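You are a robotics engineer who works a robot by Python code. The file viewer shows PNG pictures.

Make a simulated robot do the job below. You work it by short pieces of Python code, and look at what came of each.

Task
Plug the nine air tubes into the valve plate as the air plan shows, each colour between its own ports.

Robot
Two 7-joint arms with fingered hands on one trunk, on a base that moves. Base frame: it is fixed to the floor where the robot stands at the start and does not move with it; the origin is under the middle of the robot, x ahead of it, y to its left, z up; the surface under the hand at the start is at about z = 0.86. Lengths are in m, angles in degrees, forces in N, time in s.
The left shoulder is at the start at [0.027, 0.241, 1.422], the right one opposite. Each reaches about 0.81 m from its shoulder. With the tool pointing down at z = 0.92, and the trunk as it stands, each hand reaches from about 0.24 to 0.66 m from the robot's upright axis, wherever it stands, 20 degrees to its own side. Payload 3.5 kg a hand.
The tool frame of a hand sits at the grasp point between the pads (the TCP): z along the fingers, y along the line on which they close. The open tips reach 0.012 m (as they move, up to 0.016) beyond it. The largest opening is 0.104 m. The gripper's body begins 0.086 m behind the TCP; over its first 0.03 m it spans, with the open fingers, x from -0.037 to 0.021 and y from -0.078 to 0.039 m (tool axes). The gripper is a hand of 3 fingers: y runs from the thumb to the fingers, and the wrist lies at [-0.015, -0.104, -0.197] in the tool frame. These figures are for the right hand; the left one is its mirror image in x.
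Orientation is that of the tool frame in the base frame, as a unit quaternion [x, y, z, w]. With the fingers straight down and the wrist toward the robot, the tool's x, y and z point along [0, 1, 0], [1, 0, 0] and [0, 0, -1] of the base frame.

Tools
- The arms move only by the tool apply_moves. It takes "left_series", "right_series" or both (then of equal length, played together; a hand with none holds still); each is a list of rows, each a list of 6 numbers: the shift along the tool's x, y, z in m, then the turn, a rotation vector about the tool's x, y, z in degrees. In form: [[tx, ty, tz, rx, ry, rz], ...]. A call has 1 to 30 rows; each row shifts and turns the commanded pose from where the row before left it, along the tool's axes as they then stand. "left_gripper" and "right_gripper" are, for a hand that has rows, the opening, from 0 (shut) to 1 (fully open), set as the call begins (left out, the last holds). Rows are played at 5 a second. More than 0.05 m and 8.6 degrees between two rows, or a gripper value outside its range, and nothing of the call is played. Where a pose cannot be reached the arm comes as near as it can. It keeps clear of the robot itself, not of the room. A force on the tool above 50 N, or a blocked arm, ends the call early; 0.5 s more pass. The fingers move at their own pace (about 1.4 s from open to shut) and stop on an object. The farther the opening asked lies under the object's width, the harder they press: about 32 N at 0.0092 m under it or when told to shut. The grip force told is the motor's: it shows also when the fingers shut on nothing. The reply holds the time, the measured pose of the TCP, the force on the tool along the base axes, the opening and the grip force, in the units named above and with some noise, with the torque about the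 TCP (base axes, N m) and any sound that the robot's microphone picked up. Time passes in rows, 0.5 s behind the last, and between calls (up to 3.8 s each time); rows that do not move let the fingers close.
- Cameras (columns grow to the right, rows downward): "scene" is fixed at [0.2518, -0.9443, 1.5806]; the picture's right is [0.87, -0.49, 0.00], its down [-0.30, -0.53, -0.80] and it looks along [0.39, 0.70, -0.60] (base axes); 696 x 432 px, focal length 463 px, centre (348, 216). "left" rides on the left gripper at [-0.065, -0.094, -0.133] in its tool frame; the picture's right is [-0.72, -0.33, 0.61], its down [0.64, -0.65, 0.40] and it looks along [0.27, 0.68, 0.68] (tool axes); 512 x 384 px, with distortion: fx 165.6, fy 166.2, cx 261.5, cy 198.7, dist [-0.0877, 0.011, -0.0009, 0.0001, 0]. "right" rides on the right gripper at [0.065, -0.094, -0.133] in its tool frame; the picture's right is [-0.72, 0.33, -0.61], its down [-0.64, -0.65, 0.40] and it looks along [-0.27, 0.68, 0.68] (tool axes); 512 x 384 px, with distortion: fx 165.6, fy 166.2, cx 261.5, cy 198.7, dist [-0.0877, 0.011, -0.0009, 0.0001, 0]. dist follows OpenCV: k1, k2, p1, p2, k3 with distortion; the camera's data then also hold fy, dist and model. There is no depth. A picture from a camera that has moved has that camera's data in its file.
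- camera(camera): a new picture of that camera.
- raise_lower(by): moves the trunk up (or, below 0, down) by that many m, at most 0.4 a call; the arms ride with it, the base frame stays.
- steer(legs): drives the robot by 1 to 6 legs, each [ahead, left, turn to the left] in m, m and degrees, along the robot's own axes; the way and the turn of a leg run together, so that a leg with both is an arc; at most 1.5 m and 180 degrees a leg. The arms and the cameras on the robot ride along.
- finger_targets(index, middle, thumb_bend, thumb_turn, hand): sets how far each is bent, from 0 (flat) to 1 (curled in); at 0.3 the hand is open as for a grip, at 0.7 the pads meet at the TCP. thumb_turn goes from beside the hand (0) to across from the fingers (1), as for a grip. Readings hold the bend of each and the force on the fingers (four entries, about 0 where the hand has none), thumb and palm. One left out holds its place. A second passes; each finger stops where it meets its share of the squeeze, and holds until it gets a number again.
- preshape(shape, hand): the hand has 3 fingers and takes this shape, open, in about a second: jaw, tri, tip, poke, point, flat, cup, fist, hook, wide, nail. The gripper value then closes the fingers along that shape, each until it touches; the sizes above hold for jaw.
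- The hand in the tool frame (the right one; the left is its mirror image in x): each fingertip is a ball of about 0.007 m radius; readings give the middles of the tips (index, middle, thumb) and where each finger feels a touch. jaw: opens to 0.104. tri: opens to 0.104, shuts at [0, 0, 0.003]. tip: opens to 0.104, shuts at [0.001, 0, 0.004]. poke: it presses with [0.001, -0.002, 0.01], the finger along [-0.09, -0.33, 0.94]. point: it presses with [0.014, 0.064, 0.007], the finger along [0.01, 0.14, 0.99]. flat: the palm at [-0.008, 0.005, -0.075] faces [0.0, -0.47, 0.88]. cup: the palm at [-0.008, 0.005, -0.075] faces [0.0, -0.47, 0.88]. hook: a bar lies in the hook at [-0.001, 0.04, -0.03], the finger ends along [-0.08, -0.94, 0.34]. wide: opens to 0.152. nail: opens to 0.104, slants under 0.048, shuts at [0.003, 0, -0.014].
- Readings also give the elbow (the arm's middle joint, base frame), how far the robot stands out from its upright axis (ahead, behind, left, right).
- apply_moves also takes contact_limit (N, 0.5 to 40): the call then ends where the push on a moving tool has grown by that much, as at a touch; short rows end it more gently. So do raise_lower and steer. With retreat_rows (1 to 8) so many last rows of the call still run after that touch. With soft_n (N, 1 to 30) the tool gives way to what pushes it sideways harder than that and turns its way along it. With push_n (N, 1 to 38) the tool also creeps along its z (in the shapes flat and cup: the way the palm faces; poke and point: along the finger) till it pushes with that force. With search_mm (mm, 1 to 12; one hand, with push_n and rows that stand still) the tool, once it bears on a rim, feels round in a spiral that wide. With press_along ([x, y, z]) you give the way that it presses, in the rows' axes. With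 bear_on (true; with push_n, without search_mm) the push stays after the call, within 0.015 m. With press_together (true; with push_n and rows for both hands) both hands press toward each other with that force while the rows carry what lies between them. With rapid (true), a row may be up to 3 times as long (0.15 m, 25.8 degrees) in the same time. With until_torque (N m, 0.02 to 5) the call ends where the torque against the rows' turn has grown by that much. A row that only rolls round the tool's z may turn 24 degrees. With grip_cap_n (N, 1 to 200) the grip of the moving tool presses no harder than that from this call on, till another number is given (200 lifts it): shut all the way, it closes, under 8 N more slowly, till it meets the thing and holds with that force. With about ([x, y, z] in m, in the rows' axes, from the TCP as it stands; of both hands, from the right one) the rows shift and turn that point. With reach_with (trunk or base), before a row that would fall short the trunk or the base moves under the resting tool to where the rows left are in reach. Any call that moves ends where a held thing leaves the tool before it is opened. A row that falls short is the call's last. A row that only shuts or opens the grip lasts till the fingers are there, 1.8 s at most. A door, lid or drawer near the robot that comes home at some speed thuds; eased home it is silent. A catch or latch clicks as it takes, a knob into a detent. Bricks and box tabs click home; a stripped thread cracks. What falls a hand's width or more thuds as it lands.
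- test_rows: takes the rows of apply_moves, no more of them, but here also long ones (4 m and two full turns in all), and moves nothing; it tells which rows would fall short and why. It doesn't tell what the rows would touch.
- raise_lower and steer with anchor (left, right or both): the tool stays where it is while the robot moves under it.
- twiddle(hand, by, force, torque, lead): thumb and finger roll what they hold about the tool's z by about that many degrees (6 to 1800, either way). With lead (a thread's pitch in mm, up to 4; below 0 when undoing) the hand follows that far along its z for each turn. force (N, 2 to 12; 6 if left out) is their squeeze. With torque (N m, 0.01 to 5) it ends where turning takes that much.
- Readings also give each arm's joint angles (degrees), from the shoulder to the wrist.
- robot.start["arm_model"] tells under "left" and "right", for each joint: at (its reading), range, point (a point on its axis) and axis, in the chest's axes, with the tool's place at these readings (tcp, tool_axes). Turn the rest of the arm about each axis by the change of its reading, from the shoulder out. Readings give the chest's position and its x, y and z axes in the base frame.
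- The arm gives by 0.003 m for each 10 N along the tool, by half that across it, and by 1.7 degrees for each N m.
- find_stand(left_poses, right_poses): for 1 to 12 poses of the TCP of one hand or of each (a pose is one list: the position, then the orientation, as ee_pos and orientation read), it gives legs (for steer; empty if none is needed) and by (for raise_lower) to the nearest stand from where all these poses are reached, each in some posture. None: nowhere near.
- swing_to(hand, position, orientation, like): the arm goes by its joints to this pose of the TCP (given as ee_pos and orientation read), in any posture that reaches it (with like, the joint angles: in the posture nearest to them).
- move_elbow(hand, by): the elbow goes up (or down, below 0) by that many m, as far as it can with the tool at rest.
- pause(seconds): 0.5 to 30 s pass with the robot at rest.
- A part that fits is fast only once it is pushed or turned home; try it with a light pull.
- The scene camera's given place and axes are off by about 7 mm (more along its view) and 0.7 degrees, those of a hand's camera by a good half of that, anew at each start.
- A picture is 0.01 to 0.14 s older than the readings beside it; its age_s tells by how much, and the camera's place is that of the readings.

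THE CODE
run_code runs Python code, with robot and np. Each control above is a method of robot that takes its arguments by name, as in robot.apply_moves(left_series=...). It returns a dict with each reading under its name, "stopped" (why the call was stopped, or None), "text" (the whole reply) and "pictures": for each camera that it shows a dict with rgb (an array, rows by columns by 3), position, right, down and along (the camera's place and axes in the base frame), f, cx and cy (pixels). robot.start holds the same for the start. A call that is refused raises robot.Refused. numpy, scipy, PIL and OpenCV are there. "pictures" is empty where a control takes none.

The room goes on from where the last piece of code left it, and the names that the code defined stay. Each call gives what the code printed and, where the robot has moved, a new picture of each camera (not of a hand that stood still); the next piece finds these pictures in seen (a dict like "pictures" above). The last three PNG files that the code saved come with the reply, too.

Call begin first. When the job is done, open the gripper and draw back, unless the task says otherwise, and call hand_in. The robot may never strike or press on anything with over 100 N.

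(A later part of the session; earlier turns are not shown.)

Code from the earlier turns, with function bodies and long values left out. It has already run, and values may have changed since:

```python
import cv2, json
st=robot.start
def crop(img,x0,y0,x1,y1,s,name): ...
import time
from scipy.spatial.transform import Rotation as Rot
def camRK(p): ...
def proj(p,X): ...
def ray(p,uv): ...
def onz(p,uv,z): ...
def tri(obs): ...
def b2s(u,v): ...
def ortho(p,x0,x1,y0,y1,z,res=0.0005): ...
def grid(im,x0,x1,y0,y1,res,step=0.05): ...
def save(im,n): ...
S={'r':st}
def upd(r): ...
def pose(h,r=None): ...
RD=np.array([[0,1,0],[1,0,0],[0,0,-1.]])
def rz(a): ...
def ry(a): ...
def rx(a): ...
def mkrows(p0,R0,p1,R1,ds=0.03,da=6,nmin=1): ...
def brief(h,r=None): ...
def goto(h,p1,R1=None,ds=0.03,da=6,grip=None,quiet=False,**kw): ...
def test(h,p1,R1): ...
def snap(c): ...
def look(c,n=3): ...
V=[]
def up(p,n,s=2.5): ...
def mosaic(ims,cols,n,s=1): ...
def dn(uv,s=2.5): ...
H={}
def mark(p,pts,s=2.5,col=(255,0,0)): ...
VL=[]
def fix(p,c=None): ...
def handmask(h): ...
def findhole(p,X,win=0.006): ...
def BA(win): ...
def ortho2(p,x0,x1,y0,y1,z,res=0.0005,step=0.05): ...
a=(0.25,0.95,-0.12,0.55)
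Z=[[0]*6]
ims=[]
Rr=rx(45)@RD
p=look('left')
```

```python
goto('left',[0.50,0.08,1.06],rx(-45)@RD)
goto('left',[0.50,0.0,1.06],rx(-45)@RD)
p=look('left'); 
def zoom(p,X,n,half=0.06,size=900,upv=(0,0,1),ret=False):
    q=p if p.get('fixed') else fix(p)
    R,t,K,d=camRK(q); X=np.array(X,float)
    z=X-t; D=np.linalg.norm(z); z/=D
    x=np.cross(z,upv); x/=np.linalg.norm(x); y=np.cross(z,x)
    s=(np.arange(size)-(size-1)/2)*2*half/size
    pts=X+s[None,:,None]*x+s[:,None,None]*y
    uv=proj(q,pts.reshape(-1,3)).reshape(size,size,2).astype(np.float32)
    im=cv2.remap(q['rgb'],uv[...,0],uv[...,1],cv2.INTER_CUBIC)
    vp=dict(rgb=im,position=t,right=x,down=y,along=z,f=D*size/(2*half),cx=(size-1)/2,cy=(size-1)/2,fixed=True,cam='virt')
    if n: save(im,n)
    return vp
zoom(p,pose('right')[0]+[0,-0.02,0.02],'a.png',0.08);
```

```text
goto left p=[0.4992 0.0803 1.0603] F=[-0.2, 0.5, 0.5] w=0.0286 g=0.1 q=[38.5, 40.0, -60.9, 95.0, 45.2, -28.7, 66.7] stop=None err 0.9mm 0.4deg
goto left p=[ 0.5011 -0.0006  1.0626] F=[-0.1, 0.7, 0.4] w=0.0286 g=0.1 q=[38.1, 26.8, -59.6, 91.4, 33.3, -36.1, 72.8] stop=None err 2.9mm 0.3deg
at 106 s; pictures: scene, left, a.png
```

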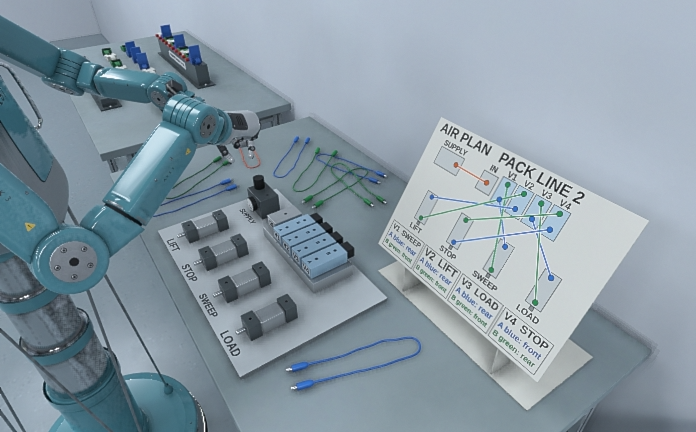

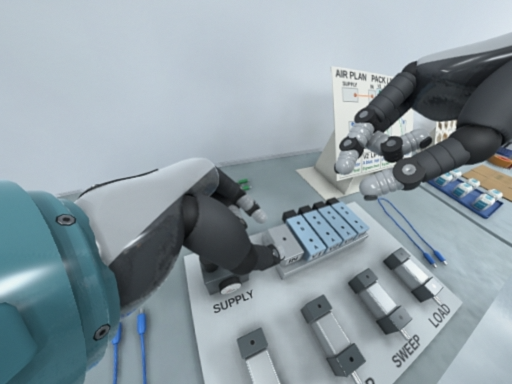

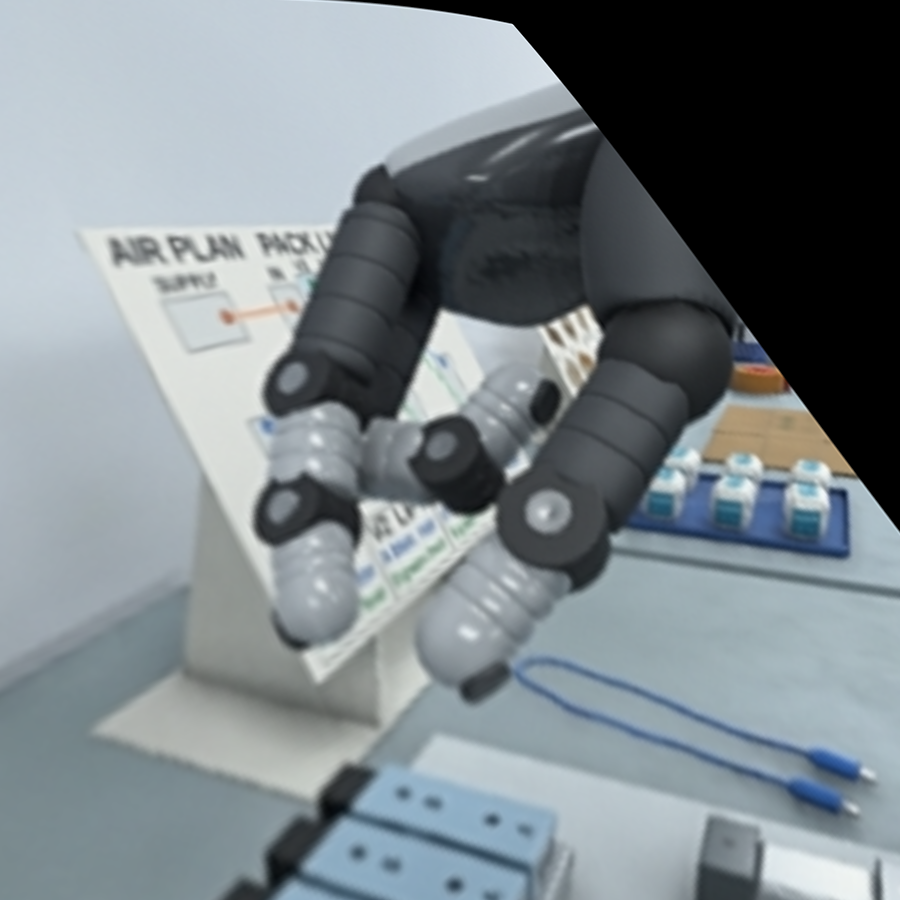

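```python
AM=st['arm_model']
def chest(r=None):
    r=r or S['r']; R=np.array(r['chest axes'],float).T; U,_,Vt=np.linalg.svd(R)
    return np.array(r['chest position'],float),U@Vt
def rod(a,t):
    K=np.array([[0,-a[2],a[1]],[a[2],0,-a[0]],[-a[1],a[0],0]]); return np.eye(3)+np.sin(t)*K+(1-np.cos(t))*K@K
ARM={}
for h in AM:
    m=AM[h]; ax=np.array(m['axis']); ax/=np.linalg.norm(ax,axis=1,keepdims=True)
    T=np.array(m['tool_axes']).T; U,_,Vt=np.linalg.svd(T)
    ARM[h]=dict(at=np.array(m['at']),rng=np.array(m['range']),pt=np.array(m['point']),ax=ax,tcp=np.array(m['tcp']),T=U@Vt)
def fk(h,q,ch=None,full=False):
    m=ARM[h]; t,R=ch or chest(); t=t.copy();R=R.copy()
    pts=[];axs=[]
    for i in range(7):
        pts.append(t+R@m['pt'][i]); axs.append(R@m['ax'][i])
        Ri=rod(m['ax'][i],np.radians(q[i]-m['at'][i]))
        t=t+R@(m['pt'][i]-Ri@m['pt'][i]); R=R@Ri
    p=t+R@m['tcp']; Rt=R@m['T']
    return (p,Rt,np.array(pts),np.array(axs)) if full else (p,Rt)
def logR(R):
    return Rot.from_matrix(R).as_rotvec()
def ik1(h,p,R,q0,ch=None,it=80,mg=4):
    ch=ch or chest(); m=ARM[h]; q=np.array(q0,float); lo=m['rng'][:,0]+mg; hi=m['rng'][:,1]-mg; mid=(lo+hi)/2; hw=(hi-lo)/2
    for k in range(it):
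        pp,RR,pts,axs=fk(h,q,ch,True)
        e=np.r_[p-pp,0.2*logR(R@RR.T)]
        J=np.r_[np.cross(axs,pp-pts).T,0.2*axs.T]
        Ji=J.T@np.linalg.inv(J@J.T+1e-4*np.eye(6))
        g=-((q-mid)/hw)**5*0.15 if k<it-12 else np.zeros(7)
        dq=Ji@e+(np.eye(7)-Ji@J)@g
        n=np.abs(dq).max(); 
        if n>0.3: dq*=0.3/n
        q=np.clip(q+np.degrees(dq),lo,hi)
        if n<2e-4 and k>5: break
    pp,RR=fk(h,q,ch)
    err=np.linalg.norm(np.r_[p-pp,0.2*logR(R@RR.T)])
    marg=np.min(np.minimum(q-m['rng'][:,0],m['rng'][:,1]-q))
    return q,err,marg
SEEDS=[[25,25,-30,100,10,-70,30],[40,50,-50,90,90,-60,-60],[30,20,-20,90,-70,-70,110],[30,30,-30,90,0,40,0],[40,60,-60,90,130,-80,-120],[20,10,0,90,-130,-80,150]]
def ik(h,p,R,ch=None,seeds=None):
    best=None
    for s in seeds or SEEDS:
        q,e,mg=ik1(h,np.array(p,float),R,s,ch,50)
        if e<0.001 and (best is None or mg>best[1]+5): best=(q,mg)
    return best
for h in['left','right']: print(fk(h,S['r'][h+'_joint angles'])[0]-pose(h)[0], np.degrees(logR(fk(h,S['r'][h+'_joint angles'])[1]@pose(h)[1].T)))
def Rpick(h,az,case,th=45):
    # case 1: plug tip on camera side; case 2: tube on camera side
    s=(1 if case==1 else -1)*(1 if h=='right' else -1)   # sign of x in plug direction
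    return rz(az-90*s)@rx(s*th)@RD
def dtool(h,case,th=45):
    s=(1 if case==1 else -1)*(1 if h=='right' else -1); return np.array([s*np.cos(np.radians(th)),0,np.sin(np.radians(th))])
def Rins(h,az,case,th=45):
    # az: azimuth of the horizontal part of tool z
    s=(1 if case==1 else -1)*(1 if h=='right' else -1)
    return rz(az+90*s)@rx(-s*(90-th))@RD
for h in['left','right']:
  for c in(1,2): print(h,c,Rpick(h,0,c)@dtool(h,c),Rpick(h,0,c)[:,2],Rins(h,0,c)@dtool(h,c),Rins(h,0,c)[:,2])
t0=time.time()
for h in['left','right']:
  for c in(1,2):
    print(h,c,'pick B1',[(az,(lambda b:None if b is None else int(b[1]))(ik(h,[0.5,0.22 if h=='left' else 0.15,0.86],Rpick(h,az,c)))) for az in range(-180,180,30)])
    for k in['V1B','V4B','LIf','LOf']:
        print(h,c,k,[(az,(lambda b:None if b is None else int(b[1]))(ik(h,H[k]+[0,0,0.02],Rins(h,az,c)))) for az in range(-180,180,45)])
print(time.time()-t0)
```

```text
[-0.0004  0.     -0.0026] [-0.0619 -0.0148 -0.0259]
[-0.0001 -0.     -0.002 ] [-0.0028  0.0261  0.0631]
left 1 [ 1. -0.  0.] [ 0.7071 -0.     -0.7071] [-0. -0. -1.] [ 0.7071  0.     -0.7071]
left 2 [1. 0. 0.] [ 0.7071  0.     -0.7071] [-0.  0. -1.] [ 0.7071 -0.     -0.7071]
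right 1 [1. 0. 0.] [ 0.7071  0.     -0.7071] [-0.  0. -1.] [ 0.7071 -0.     -0.7071]
right 2 [ 1. -0.  0.] [ 0.7071 -0.     -0.7071] [-0. -0. -1.] [ 0.7071  0.     -0.7071]
left 1 pick B1 [(-180, None), (-150, None), (-120, None), (-90, 9), (-60, 43), (-30, 23), (0, 11), (30, None), (60, None), (90, None), (120, None), (150, None)]
left 1 V1B [(-180, None), (-135, None), (-90, None), (-45, None), (0, None), (45, None), (90, None), (135, None)]
left 1 V4B [(-180, None), (-135, None), (-90, None), (-45, None), (0, None), (45, None), (90, None), (135, None)]
left 1 LIf [(-180, None), (-135, None), (-90, 34), (-45, 56), (0, 43), (45, 31), (90, 6), (135, None)]
left 1 LOf [(-180, None), (-135, None), (-90, None), (-45, None), (0, None), (45, None), (90, None), (135, None)]
left 2 pick B1 [(-180, None), (-150, None), (-120, None), (-90, None), (-60, None), (-30, None), (0, 51), (30, 54), (60, 38), (90, 21), (120, None), (150, None)]
left 2 V1B [(-180, None), (-135, None), (-90, None), (-45, None), (0, None), (45, None), (90, None), (135, None)]
left 2 V4B [(-180, None), (-135, None), (-90, None), (-45, None), (0, None), (45, None), (90, None), (135, None)]
left 2 LIf [(-180, None), (-135, 46), (-90, 49), (-45, 23), (0, 5), (45, None), (90, None), (135, None)]
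left 2 LOf [(-180, None), (-135, None), (-90, None), (-45, None), (0, None), (45, None), (90, None), (135, None)]
right 1 pick B1 [(-180, None), (-150, None), (-120, None), (-90, None), (-60, None), (-30, None), (0, None), (30, None), (60, None), (90, None), (120, None), (150, None)]
right 1 V1B [(-180, None), (-135, None), (-90, None), (-45, 32), (0, 45), (45, None), (90, None), (135, None)]
right 1 V4B [(-180, None), (-135, None), (-90, None), (-45, 46), (0, 29), (45, None), (90, None), (135, None)]
right 1 LIf [(-180, None), (-135, None), (-90, None), (-45, 23), (0, 44), (45, 49), (90, 25), (135, None)]
right 1 LOf [(-180, None), (-135, 17), (-90, 38), (-45, 40), (0, 57), (45, 46), (90, None), (135, None)]
right 2 pick B1 [(-180, None), (-150, None), (-120, None), (-90, None), (-60, None), (-30, None), (0, None), (30, None), (60, None), (90, None), (120, None), (150, None)]
right 2 V1B [(-180, None), (-135, None), (-90, None), (-45, None), (0, None), (45, 22), (90, None), (135, None)]
right 2 V4B [(-180, None), (-135, None), (-90, None), (-45, None), (0, 17), (45, 42), (90, None), (135, None)]
right 2 LIf [(-180, None), (-135, None), (-90, None), (-45, None), (0, None), (45, 20), (90, 45), (135, 41)]
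right 2 LOf [(-180, None), (-135, None), (-90, None), (-45, 10), (0, 22), (45, 43), (90, 64), (135, None)]
53.136173725128174
at 106 s; pictures: none, as the robot has not moved
```

```python
goto('left',[0.48,0.25,1.10],rx(-30)@RD)
goto('right',[0.48,-0.2,1.12],rx(30)@RD)
CH=[]
for by in[-0.1,-0.1]:
    r=upd(robot.raise_lower(by=by,anchor='both'))
    print(r['stopped'],r['chest position'],r['chest axes'],r['trunk travel left (down, up)'],r['stands out'],r['left_elbow'],r['right_elbow'])
    print(brief('left'));print(brief('right')); CH.append(chest())
def Q(R): return [float(x) for x in Rot.from_matrix(R).as_quat()]
print(robot.find_stand(left_poses=[[0.88,0.03,0.857]+Q(Rpick('left',-65,1))])['text'])
print(robot.find_stand(left_poses=[[0.82,0.27,0.857]+Q(Rpick('left',40,2))])['text'])
```

```text
goto left p=[0.479  0.2524 1.0966] F=[-0.2, 0.0, 0.6] w=0.0286 g=0.0 q=[42.9, 64.7, -60.5, 103.8, 65.1, -33.6, 47.9] stop=None err 4.3mm 0.4deg
goto right p=[ 0.4799 -0.2009  1.1194] F=[-0.8, 0.2, 0.1] w=0.0127 g=0.0 q=[18.4, 34.6, -14.4, 109.5, 47.7, -68.4, 35.1] stop=None err 1.1mm 0.2deg
None [0.0185, -0.0002, 1.3238] [[0.9986, 0.0, -0.0536], [0.0, 1.0, 0.0], [0.0536, 0.0, 0.9986]] [-0.417, 0.338] [0.526, 0.24, 0.591, 0.497] [0.1406, 0.5174, 1.2605] [0.1727, -0.4205, 1.1211]
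left p=[0.4797 0.2528 1.0979] F=[-0.4, -0.2, 0.8] w=0.0286 g=0.1 q=[54.2, 71.6, -56.3, 114.5, 72.4, -45.2, 52.0] stop=None
right p=[ 0.4802 -0.2008  1.1198] F=[-0.6, -0.1, -0.6] w=0.0127 g=0.0 q=[30.6, 38.1, -12.1, 118.7, 53.7, -83.0, 44.6] stop=None
None [0.0408, -0.0003, 1.2225] [[0.9934, 0.0, -0.1146], [0.0, 1.0, 0.0], [0.1146, 0.0, 0.9934]] [-0.317, 0.438] [0.525, 0.24, 0.598, 0.502] [0.1572, 0.5256, 1.1877] [0.2404, -0.4285, 1.0654]
left p=[0.4794 0.2528 1.0977] F=[0.4, -0.9, -0.1] w=0.0286 g=0.0 q=[66.7, 74.8, -47.8, 120.3, 82.5, -59.3, 54.3] stop=None
right p=[ 0.4801 -0.2007  1.1199] F=[0.3, -0.5, 0.2] w=0.0127 g=0.1 q=[49.2, 39.2, -10.3, 123.0, 62.5, -97.9, 53.6] stop=None
legs: [[0.075, 0.0, 0.0], [0.0, 0.0, -30.0]]
by: -0.1
legs: [[0.075, 0.0, 0.0], [0.0, 0.0, -15.0]]
by: -0.1
at 114 s; pictures: scene, right, left
```

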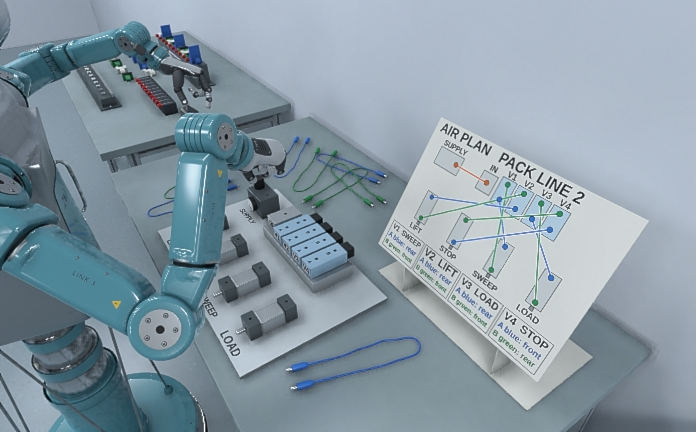

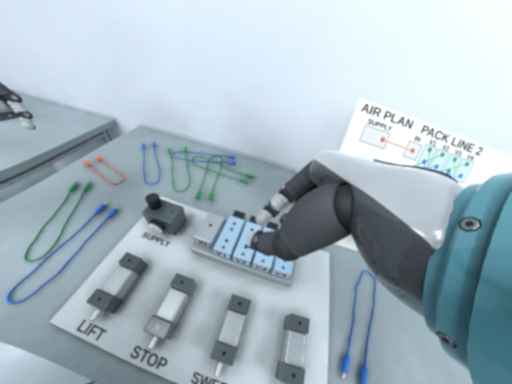

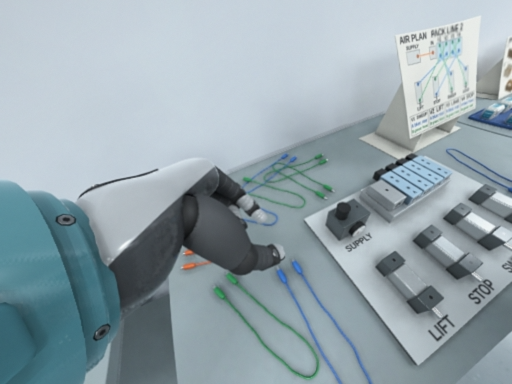

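```python
print(ik('left',[0.505,0.245,0.86],Rpick('left',3,2)), ik('left',[0.505,0.245,0.86],Rpick('left',3,1)))
R1=Rpick('left',3,2)
print(test('left',[0.505,0.245,0.98],R1))
goto('left',[0.505,0.245,0.98],R1)
goto('left',[0.505,0.245,0.90],R1)
upd(robot.pause(seconds=0.5)); print(S['r']['left_elbow'])
pa=look('left')
goto('left',[0.60,0.20,0.89],R1)
upd(robot.pause(seconds=0.5))
pb=look('left')
up(pa,'a.png',2);up(pb,'b.png',2)
save(ortho2(pb,0.45,0.55,0.18,0.28,0.856,0.0001,0.01),'c.png')
```

```text
(array([ 48.1449,  65.5346, -72.1422, 107.8858,  62.6221, -15.2258, -58.7427]), np.float64(36.11423895002751)) (array([  9.0831,  -3.4355, -17.7448, 106.4767, -52.4371, -83.481 , 119.411 ]), np.float64(19.564499012060995))
every row is in reach
left fingertips at the last pose, as now bent (base frame): [[0.509, 0.223, 0.976], [0.478, 0.248, 1.019], [0.506, 0.269, 0.977]]
goto left p=[0.5047 0.2443 0.979 ] F=[0.2, 0.3, 0.1] w=0.0286 g=0.1 q=[55.4, 72.4, -61.6, 120.2, 72.3, -30.4, -57.1] stop=None err 1.3mm 0.9deg
goto left p=[0.5057 0.2452 0.9015] F=[-0.5, -0.5, 0.6] w=0.0286 g=0.0 q=[49.5, 68.3, -67.4, 113.4, 64.9, -21.3, -57.3] stop=None err 1.7mm 0.2deg
[0.1627, 0.5083, 1.1264]
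goto left p=[0.6001 0.1981 0.89  ] F=[-0.1, -0.7, 0.4] w=0.0286 g=0.1 q=[58.6, 48.9, -69.2, 91.1, 74.0, -26.5, -68.7] stop=None err 1.9mm 0.3deg
at 122 s; pictures: scene, left, a.png, b.png, c.png
```

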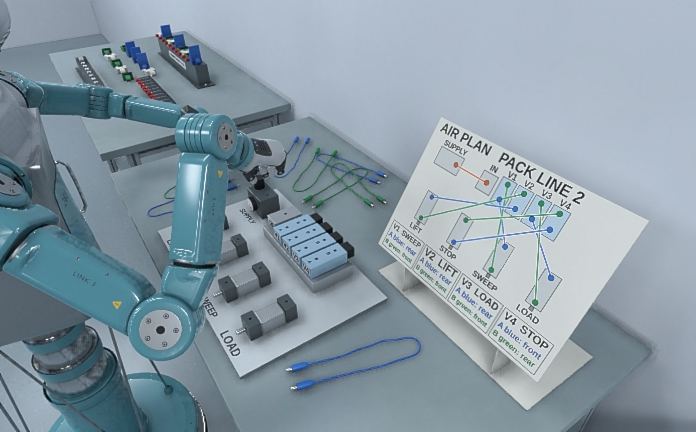

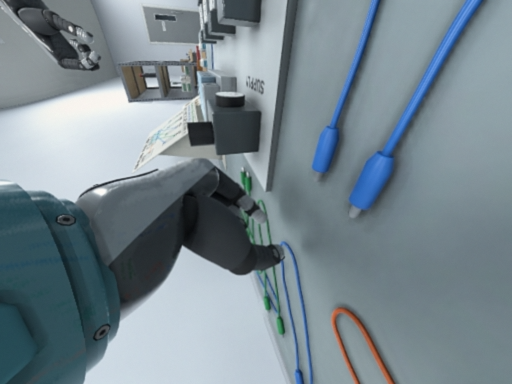

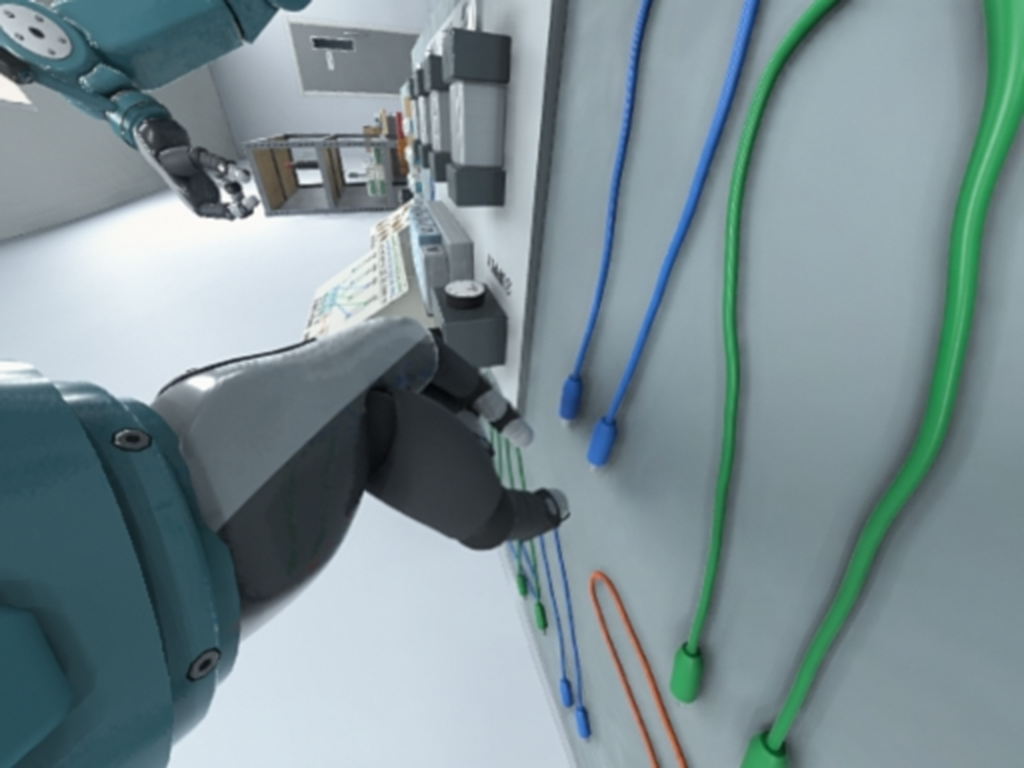

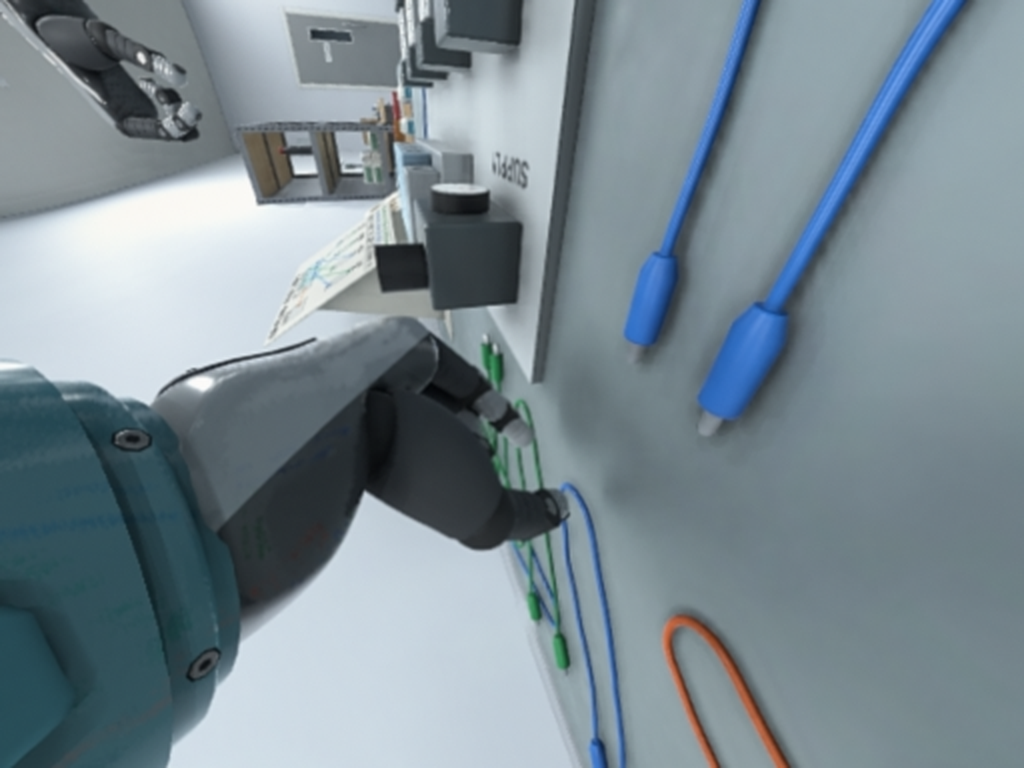

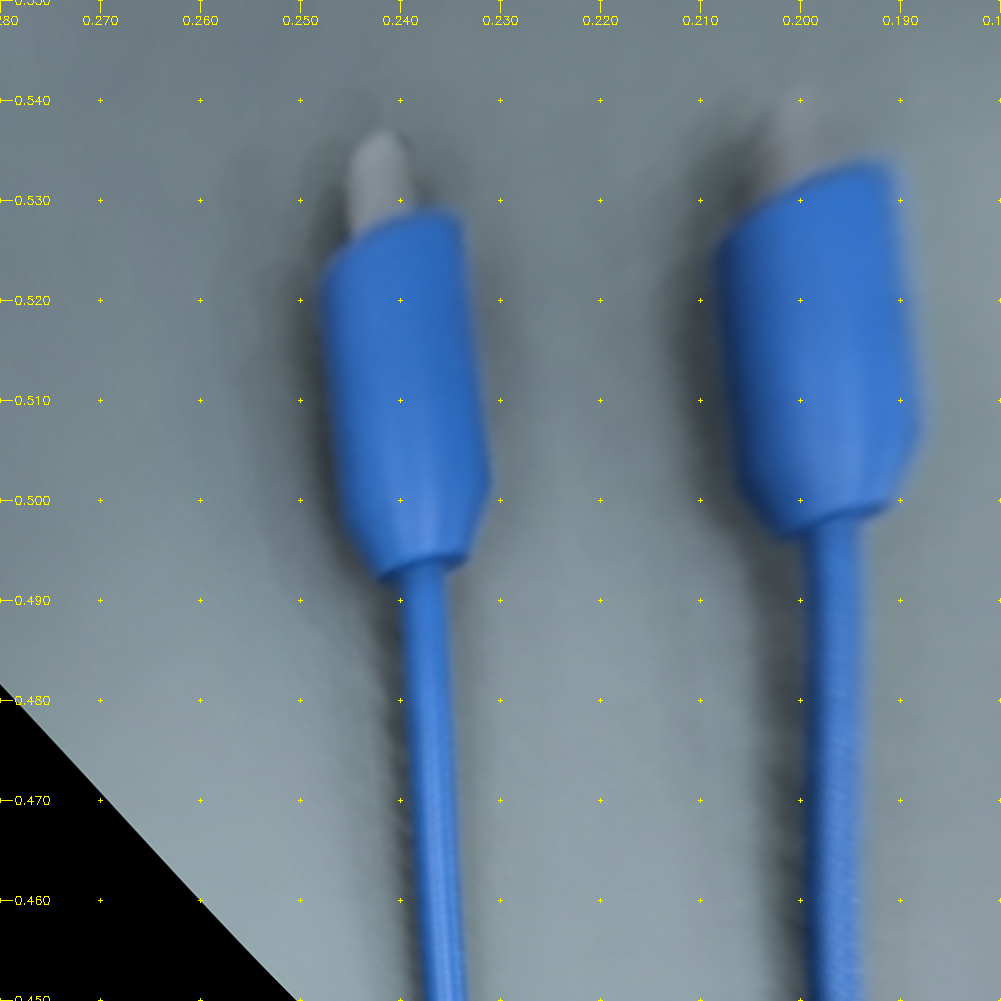

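```python
r=goto('left',[0.60,0.20,0.872],R1,ds=0.01)
r=goto('left',[0.60,0.20,0.85],R1,ds=0.002,contact_limit=2)
print(r['text'])
def tips(h,r=None):
    r=r or S['r']; p,R=pose(h,r); return p+np.array(r[h+'_fingertips'])@R.T
print(tips('left'))
pc=look('left')
goto('left',[0.60,0.20,0.90],R1)
def colmask(rgb,col):
    f=rgb.astype(np.float32)+4; R_,G_,B_=f[...,0],f[...,1],f[...,2]; s=R_+G_+B_
    if col=='b': v=(B_-R_)/s*1.0+(B_-G_)/s*1.0; lo,hi=0.10,0.50
    if col=='g': v=(2*G_-R_-B_)/s; lo,hi=0.06,0.38
    if col=='o': v=(2*R_-G_-B_)/s; lo,hi=-0.05,0.5
    return np.clip((v-lo)/(hi-lo),0,1)
mosaic([ortho2(p,0.47,0.55,0.18,0.27,0.858,0.0002,0.01) for p in[pa,pb,pc,VL[12],VL[13],VL[0],V[11],V[3],V[5]]],3,'a.png')
```

```text
goto left p=[0.5998 0.2026 0.8696] F=[-1.0, -0.1, 0.5] w=0.0286 g=0.1 q=[56.8, 48.2, -69.7, 88.9, 74.9, -23.8, -71.8] stop=None err 3.5mm 0.4deg
goto left p=[0.5984 0.2018 0.8606] F=[-0.4, -0.8, 0.3] w=0.0286 g=0.1 q=[56.0, 47.7, -70.0, 87.8, 76.3, -22.7, -73.6] stop=stopped in row 7 (left hand): the force on the tool changed by as much as was asked; the commanded pose now lies on the row's line, as far along as the tool got err 10.9mm 0.3deg
time: 124.7
left_ee_pos: [0.5984, 0.2018, 0.8606]
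left_orientation: [0.924, 0.025, 0.383, -0.008]
left_force: [-0.4, -0.8, 0.3]
left_wrist_torque: [-0.01, 0.0, 0.02]
left_gripper_width: 0.0286
left_finger_force: 0.1
left_shape: tip
left_bend: [0.57, 0.93, 0.58, 1.0]
left_finger forces: [0.0, 0.0, 0.1, 0.0, 0.6, 0.0]
left_fingertips: [[-0.0004, 0.0216, 0.0036], [0.009, -0.0046, -0.0463], [-0.0001, -0.0234, 0.0035]]
left_touch: [-, -, [-0.0034, -0.0266, 0.0112]]
left_joint angles: [56.0, 47.7, -70.0, 87.8, 76.3, -22.7, -73.6]
left_elbow: [0.2386, 0.4445, 1.082]
right_ee_pos: [0.479, -0.202, 1.1197]
right_orientation: [0.683, 0.683, 0.181, -0.183]
right_force: [-0.6, 0.7, 1.0]
right_wrist_torque: [0.0, 0.02, -0.01]
right_gripper_width: 0.0127
right_finger_force: 0.0
right_shape: tip
right_bend: [0.65, 0.93, 0.66, 1.0]
right_finger forces: [0.1, 0.0, 0.0, 0.1, 0.0, 0.0]
right_fingertips: [[0.0005, 0.0119, 0.0039], [-0.0095, -0.0046, -0.0469], [-0.0001, -0.0138, 0.0033]]
right_joint angles: [49.3, 39.2, -10.3, 122.9, 62.6, -98.0, 53.6]
right_elbow: [0.2435, -0.425, 1.0666]
left joints allow a turn about the tool's z of: [210.0, -80.0]
trunk travel left (down, up): [-0.315, 0.439]
robot x, y, heading: [-0.001, -0.001, 0.1]
stands out: [0.616, 0.24, 0.518, 0.502]
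chest position: [0.042, 0.0011, 1.2215]
chest axes: [[0.9933, 0.0, -0.1153], [0.0, 1.0, 0.0], [0.1153, 0.0, 0.9933]]
stopped in row 7 (left hand): the force on the tool changed by as much as was asked; the commanded pose now lies on the row's line, as far along as the tool got
[[0.6018 0.1803 0.8579]
 [0.5718 0.2052 0.8997]
 [0.5996 0.2253 0.858 ]]
goto left p=[0.5996 0.2008 0.8999] F=[-0.2, 0.0, 0.1] w=0.0286 g=0.0 q=[58.8, 49.6, -68.2, 92.7, 72.4, -27.5, -67.1] stop=None err 0.9mm 0.3deg
at 126 s; pictures: scene, left, a.png
```

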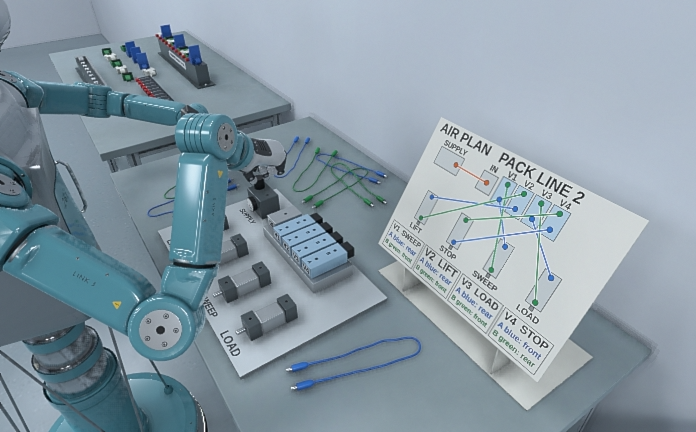

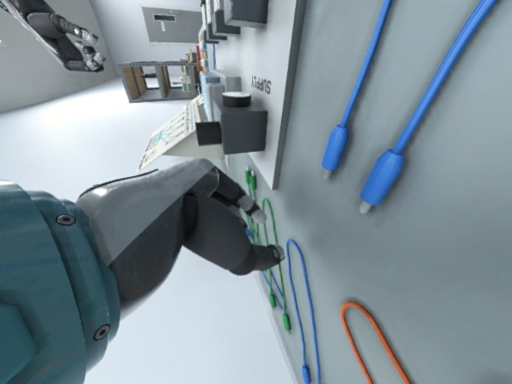

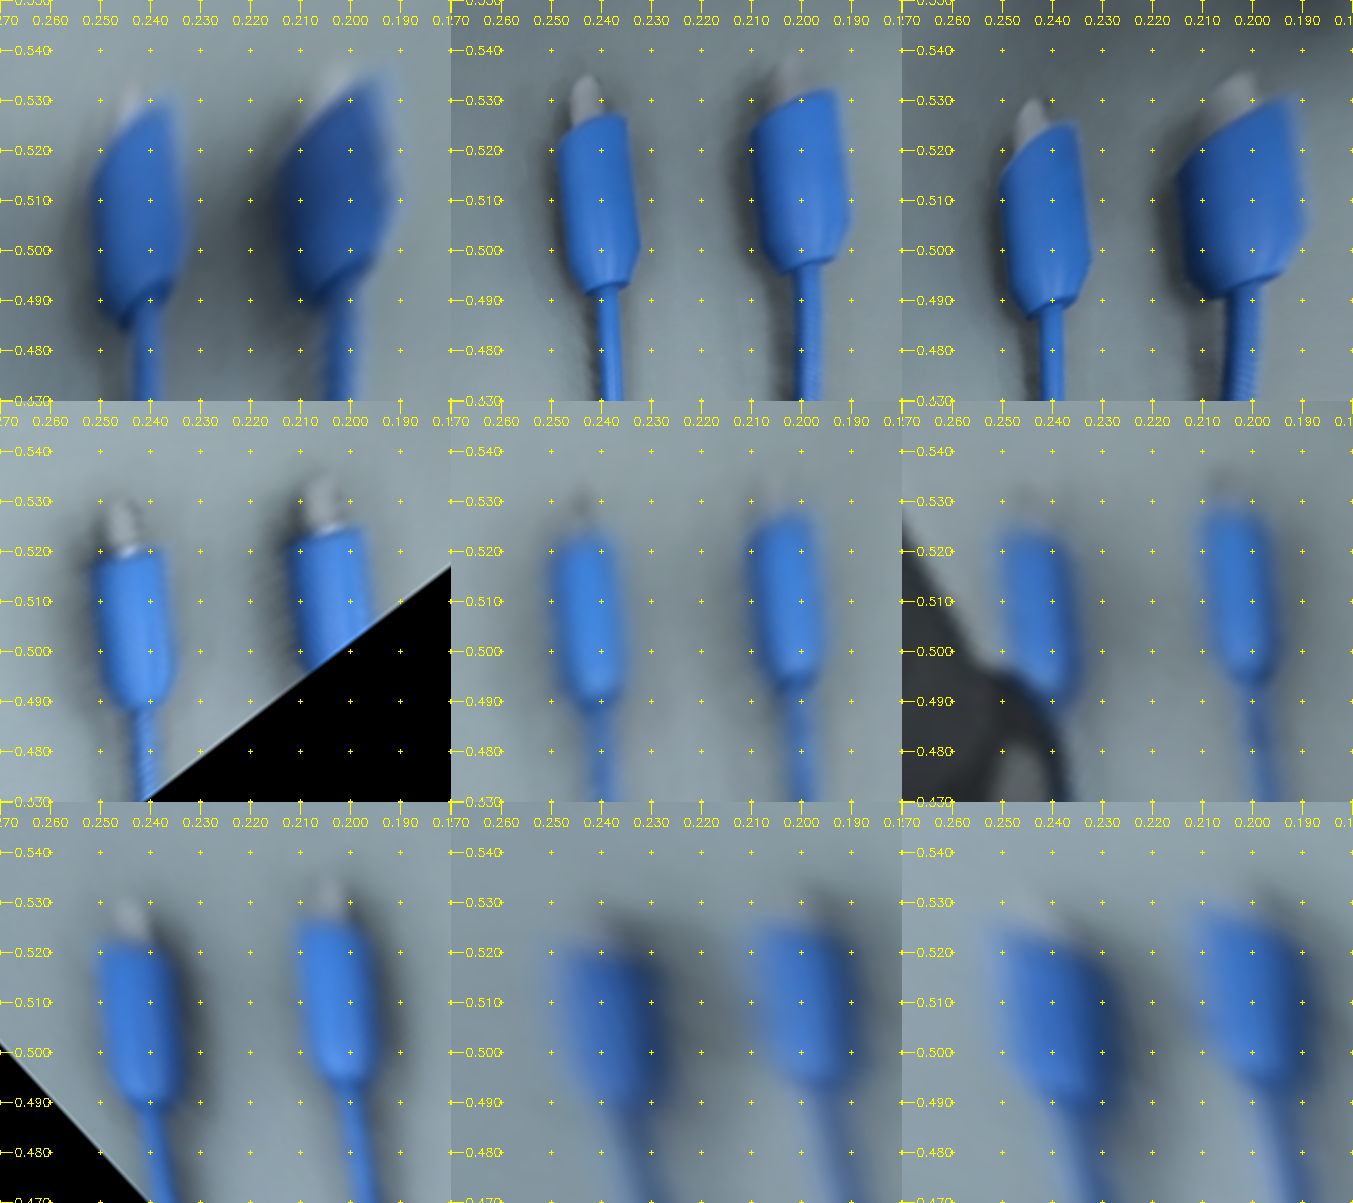

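```python
TZ=0.850
def dirv(az): return np.array([np.cos(np.radians(az)),np.sin(np.radians(az)),0])
def settle(h,p,R,n=2,tol=0.0005):
    for i in range(n):
        p0,R0=pose(h)
        if np.linalg.norm(p0-p)<tol and np.degrees(Rot.from_matrix(R0.T@R).magnitude())<0.4: break
        goto(h,p,R,quiet=True)
sh=np.array([0.5225,0.2435,0.8583]); az=5.5
R1=Rpick('left',az,2)
PB=np.array([0,-0.001,0.0037])
pg=sh-0.014*dirv(az)-R1@PB
goto('left',pg+[0,0,0.03],R1,grip=0.25)
goto('left',pg+[0,0,0.004],R1,ds=0.008)
settle('left',pg+[0,0,0.004],R1)
print(brief('left'),tips('left'))
p=look('left')
vp=zoom(p,pose('left')[0],None,0.04,600)
def drawplug(vp,sh,d,col=(255,255,0),im=None):
    im=vp['rgb'].copy() if im is None else im
    d=d/np.linalg.norm(d); a=np.cross(d,[0.3,0.5,0.8]); a/=np.linalg.norm(a); b=np.cross(d,a)
    t=np.linspace(0,2*np.pi,24,endpoint=False); c=np.cos(t)[:,None]*a+np.sin(t)[:,None]*b
    for prof in([(0,PR),(-0.024,PR),(-0.032,0.0037)],[(0,0.0025),(0.008,0.0025),(0.010,0.0015)]):
        pts=np.concatenate([sh+s*d+r*c for s,r in prof]); uv=proj(vp,pts)
        hull=cv2.convexHull((uv*16).astype(np.int32)); cv2.polylines(im,[hull],True,col,1,cv2.LINE_AA,4)
    return im
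PR=0.006
def drawtips(vp,h,im,r=None):
    for X in tips(h,r)[[0,2]]:
        uv=proj(vp,X)[0]; rad=0.007*vp['f']/np.linalg.norm(X-vp['position'])
        cv2.circle(im,(int(uv[0]*16),int(uv[1]*16)),int(rad*16),(255,0,0),1,cv2.LINE_AA,4)
    return im
im=drawtips(vp,'left',drawplug(vp,np.r_[sh[:2],0.8562],dirv(az)))
mosaic([vp['rgb'],im],2,'a.png')
```

```text
goto left p=[0.507  0.2382 0.8922] F=[-0.8, 0.0, -0.2] w=0.0278 g=0.0 q=[44.8, 66.0, -63.4, 113.5, 54.5, -22.7, -48.5] stop=None err 3.1mm 0.1deg
goto left p=[0.505  0.2411 0.8651] F=[-0.5, 0.8, 0.2] w=0.0278 g=0.0 q=[42.4, 64.5, -64.7, 110.2, 53.1, -19.3, -49.8] stop=None err 1.1mm 0.2deg
left p=[0.506  0.2415 0.8651] F=[-0.2, 1.2, 0.0] w=0.0278 g=0.1 q=[42.7, 64.6, -64.8, 110.1, 53.5, -19.2, -50.0] stop=None [[0.5113 0.2222 0.8625]
 [0.4794 0.2436 0.9043]
 [0.5061 0.2625 0.8629]]
at 129 s; pictures: scene, left, a.png
```

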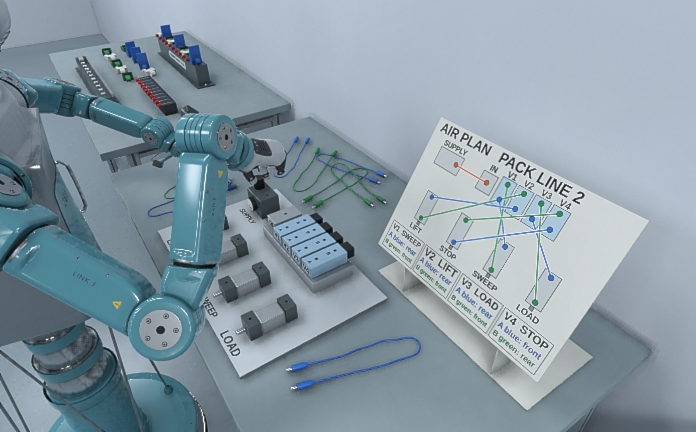

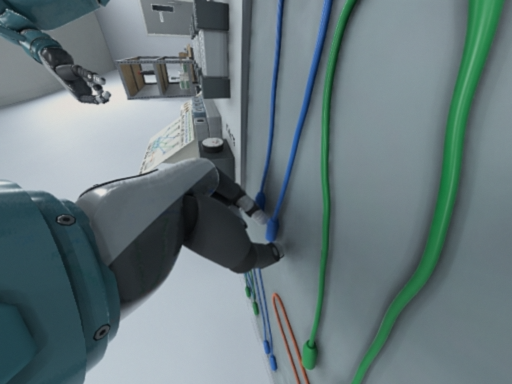

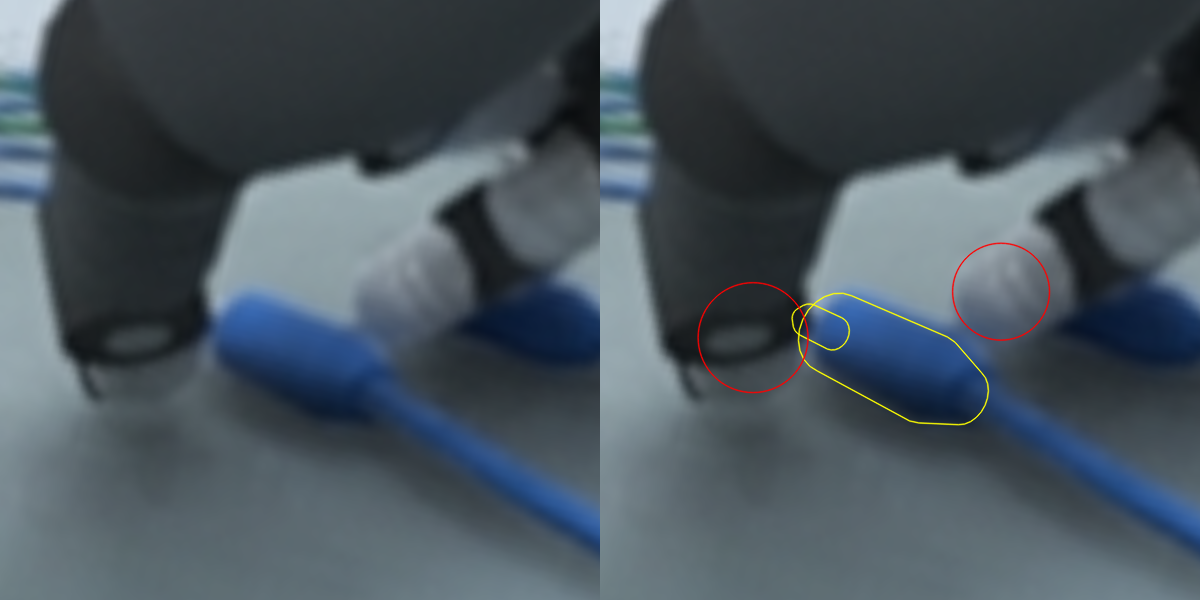

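```python
def fing(h):
    r=S['r']; return f"tips={r[h+'_fingertips'][0]},{r[h+'_fingertips'][2]} ff={r[h+'_finger forces']} touch={r.get(h+'_touch')} w={r[h+'_gripper_width']} F={r[h+'_force']} T={r[h+'_wrist_torque']}"
def mv(h,dv,n=None,ds=0.01,**kw):
    p,R=pose(h); dv=np.array(dv,float); n=n or max(1,int(np.ceil(np.linalg.norm(dv)/ds)))
    return upd(robot.apply_moves(**{h+'_series':[list(map(float,np.r_[R.T@dv/n,0,0,0]))]*n},**kw))
def grip(h,g,n=3,**kw):
    return upd(robot.apply_moves(**{h+'_series':Z*n,h+'_gripper':g},**kw))
r=mv('left',[0,0,-0.007],ds=0.001,contact_limit=1.5); print(brief('left'),fing('left'))
r=grip('left',0.0,6,grip_cap_n=8); print(brief('left'),fing('left'))
r=grip('left',0.0,4,grip_cap_n=200); print(brief('left'),fing('left'))
p1=look('left')
r=mv('left',[0,0,0.03],ds=0.006); print(brief('left'),fing('left'))
p2=look('left')
mosaic([zoom(p,np.array(p['state']['left_ee_pos']),None,0.04,600)['rgb'] for p in(p1,p2)],2,'a.png')
```

```text
left p=[0.5054 0.2402 0.8601] F=[0.6, 0.3, 0.9] w=0.0269 g=0.1 q=[42.4, 64.2, -65.0, 109.6, 53.1, -18.9, -50.2] stop=stopped in row 7 (left hand): the force on the tool changed by as much as was asked; the commanded pose now lies on the row's line, as far along as the tool got tips=[0.0006, 0.0197, 0.0043],[0.0011, -0.0207, 0.0022] ff=[0.2, 0.0, 0.0, 0.0, 0.6, 0.0] touch=[None, None, [-0.0033, -0.0243, 0.0119]] w=0.0269 F=[0.6, 0.3, 0.9] T=[-0.02, 0.0, 0.01]
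left p=[0.5061 0.2414 0.8618] F=[0.6, 0.6, 2.2] w=0.0095 g=5.0 q=[42.4, 64.2, -65.0, 109.6, 53.2, -18.8, -50.2] stop=None tips=[-0.002, 0.0121, 0.0037],[0.0001, -0.012, 0.0031] ff=[4.7, 0.1, 0.0, 0.0, 2.8, 0.1] touch=[[-0.0014, 0.0096, 0.0079], None, [-0.0008, -0.0062, 0.0045]] w=0.0095 F=[0.6, 0.6, 2.2] T=[-0.03, -0.02, 0.02]
left p=[0.5062 0.2415 0.8623] F=[0.4, -0.7, 3.3] w=0.009 g=25.9 q=[42.4, 64.2, -64.9, 109.7, 53.1, -18.8, -50.1] stop=None tips=[-0.0015, 0.0106, 0.0041],[0.0008, -0.0103, 0.0022] ff=[18.6, 0.0, 0.1, 0.1, 16.1, 0.1] touch=[[-0.0027, 0.007, 0.0053], None, [-0.0008, -0.0047, 0.0029]] w=0.009 F=[0.4, -0.7, 3.3] T=[-0.02, -0.04, 0.0]
left p=[0.5053 0.2423 0.891 ] F=[0.5, -0.6, 0.3] w=0.0085 g=14.5 q=[44.9, 66.7, -63.9, 113.5, 55.4, -22.0, -49.3] stop=None tips=[-0.0029, 0.0107, 0.0041],[0.0004, -0.0097, 0.0017] ff=[10.9, 0.0, 0.0, 0.0, 11.4, 0.0] touch=[[-0.0014, 0.0059, 0.0041], None, [-0.001, -0.0061, 0.0042]] w=0.0085 F=[0.5, -0.6, 0.3] T=[-0.01, 0.02, -0.02]
at 136 s; pictures: scene, left, a.png
```

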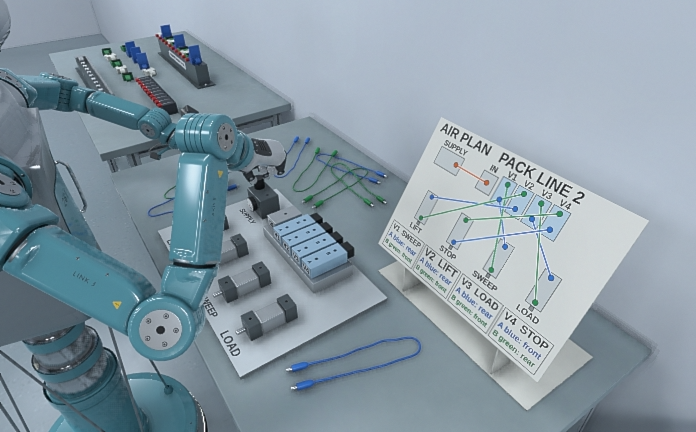

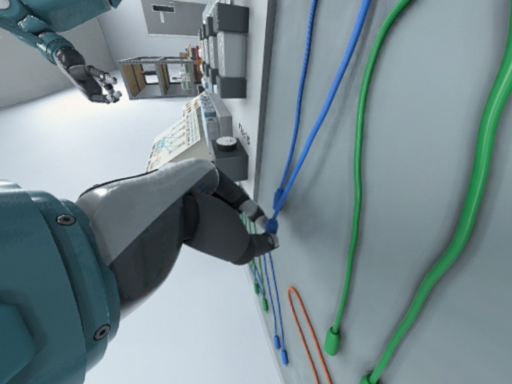

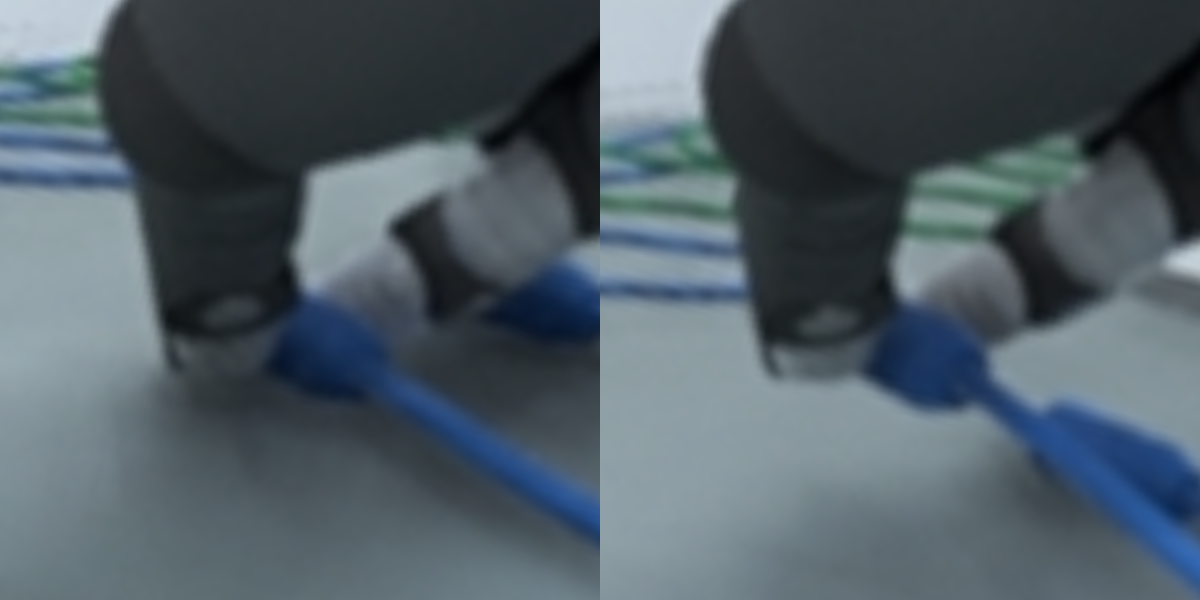

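```python
goto('left',[0.48,0.24,1.0],R1,ds=0.015); print(fing('left'),S['r']['left_finger_force'])
RL=Rins('left',-90,2)
goto('left',[0.48,0.18,1.12],RL,ds=0.02,da=5); print(fing('left'),S['r']['left_finger_force'])
upd(robot.pause(seconds=1)); print(fing('left'),S['r']['left_finger_force'])
pl=look('left'); pr=look('right')
mosaic([zoom(pl,pose('left')[0],None,0.04,600)['rgb'],zoom(pr,pose('left')[0]-[0,0,0.1],None,0.2,600)['rgb']],2,'a.png')
```

```text
goto left p=[0.4803 0.2403 1.    ] F=[0.0, -0.2, 0.8] w=0.0084 g=14.4 q=[53.1, 75.8, -56.8, 128.8, 63.9, -34.3, -43.6] stop=None err 0.4mm 0.3deg
tips=[-0.0029, 0.0107, 0.0041],[-0.0008, -0.0106, 0.0025] ff=[11.4, 0.1, 0.0, 0.2, 11.9, 0.0] touch=[[-0.0038, 0.007, 0.0039], None, [-0.001, -0.0054, 0.0045]] w=0.0084 F=[0.0, -0.2, 0.8] T=[-0.03, 0.0, 0.01] 14.4
goto left p=[0.4791 0.181  1.1202] F=[0.1, -0.4, -0.1] w=0.0085 g=14.3 q=[59.6, 67.6, -40.5, 123.3, 80.2, -53.6, 66.4] stop=None err 1.4mm 0.6deg
tips=[-0.001, 0.0108, 0.0043],[-0.0008, -0.0106, 0.0025] ff=[11.2, 0.0, 0.0, 0.0, 11.8, 0.0] touch=[[-0.0021, 0.0061, 0.0039], None, [-0.0024, -0.0049, 0.0039]] w=0.0085 F=[0.1, -0.4, -0.1] T=[-0.03, 0.01, -0.01] 14.3
tips=[-0.0006, 0.01, 0.0038],[-0.0005, -0.01, 0.002] ff=[11.0, 0.0, 0.0, 0.0, 11.3, 0.0] touch=[[-0.0017, 0.0063, 0.0044], None, [-0.0016, -0.0048, 0.0031]] w=0.0089 F=[-0.1, 0.4, -0.4] T=[0.02, 0.02, -0.01] 14.2
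at 146 s; pictures: scene, left, a.png
```

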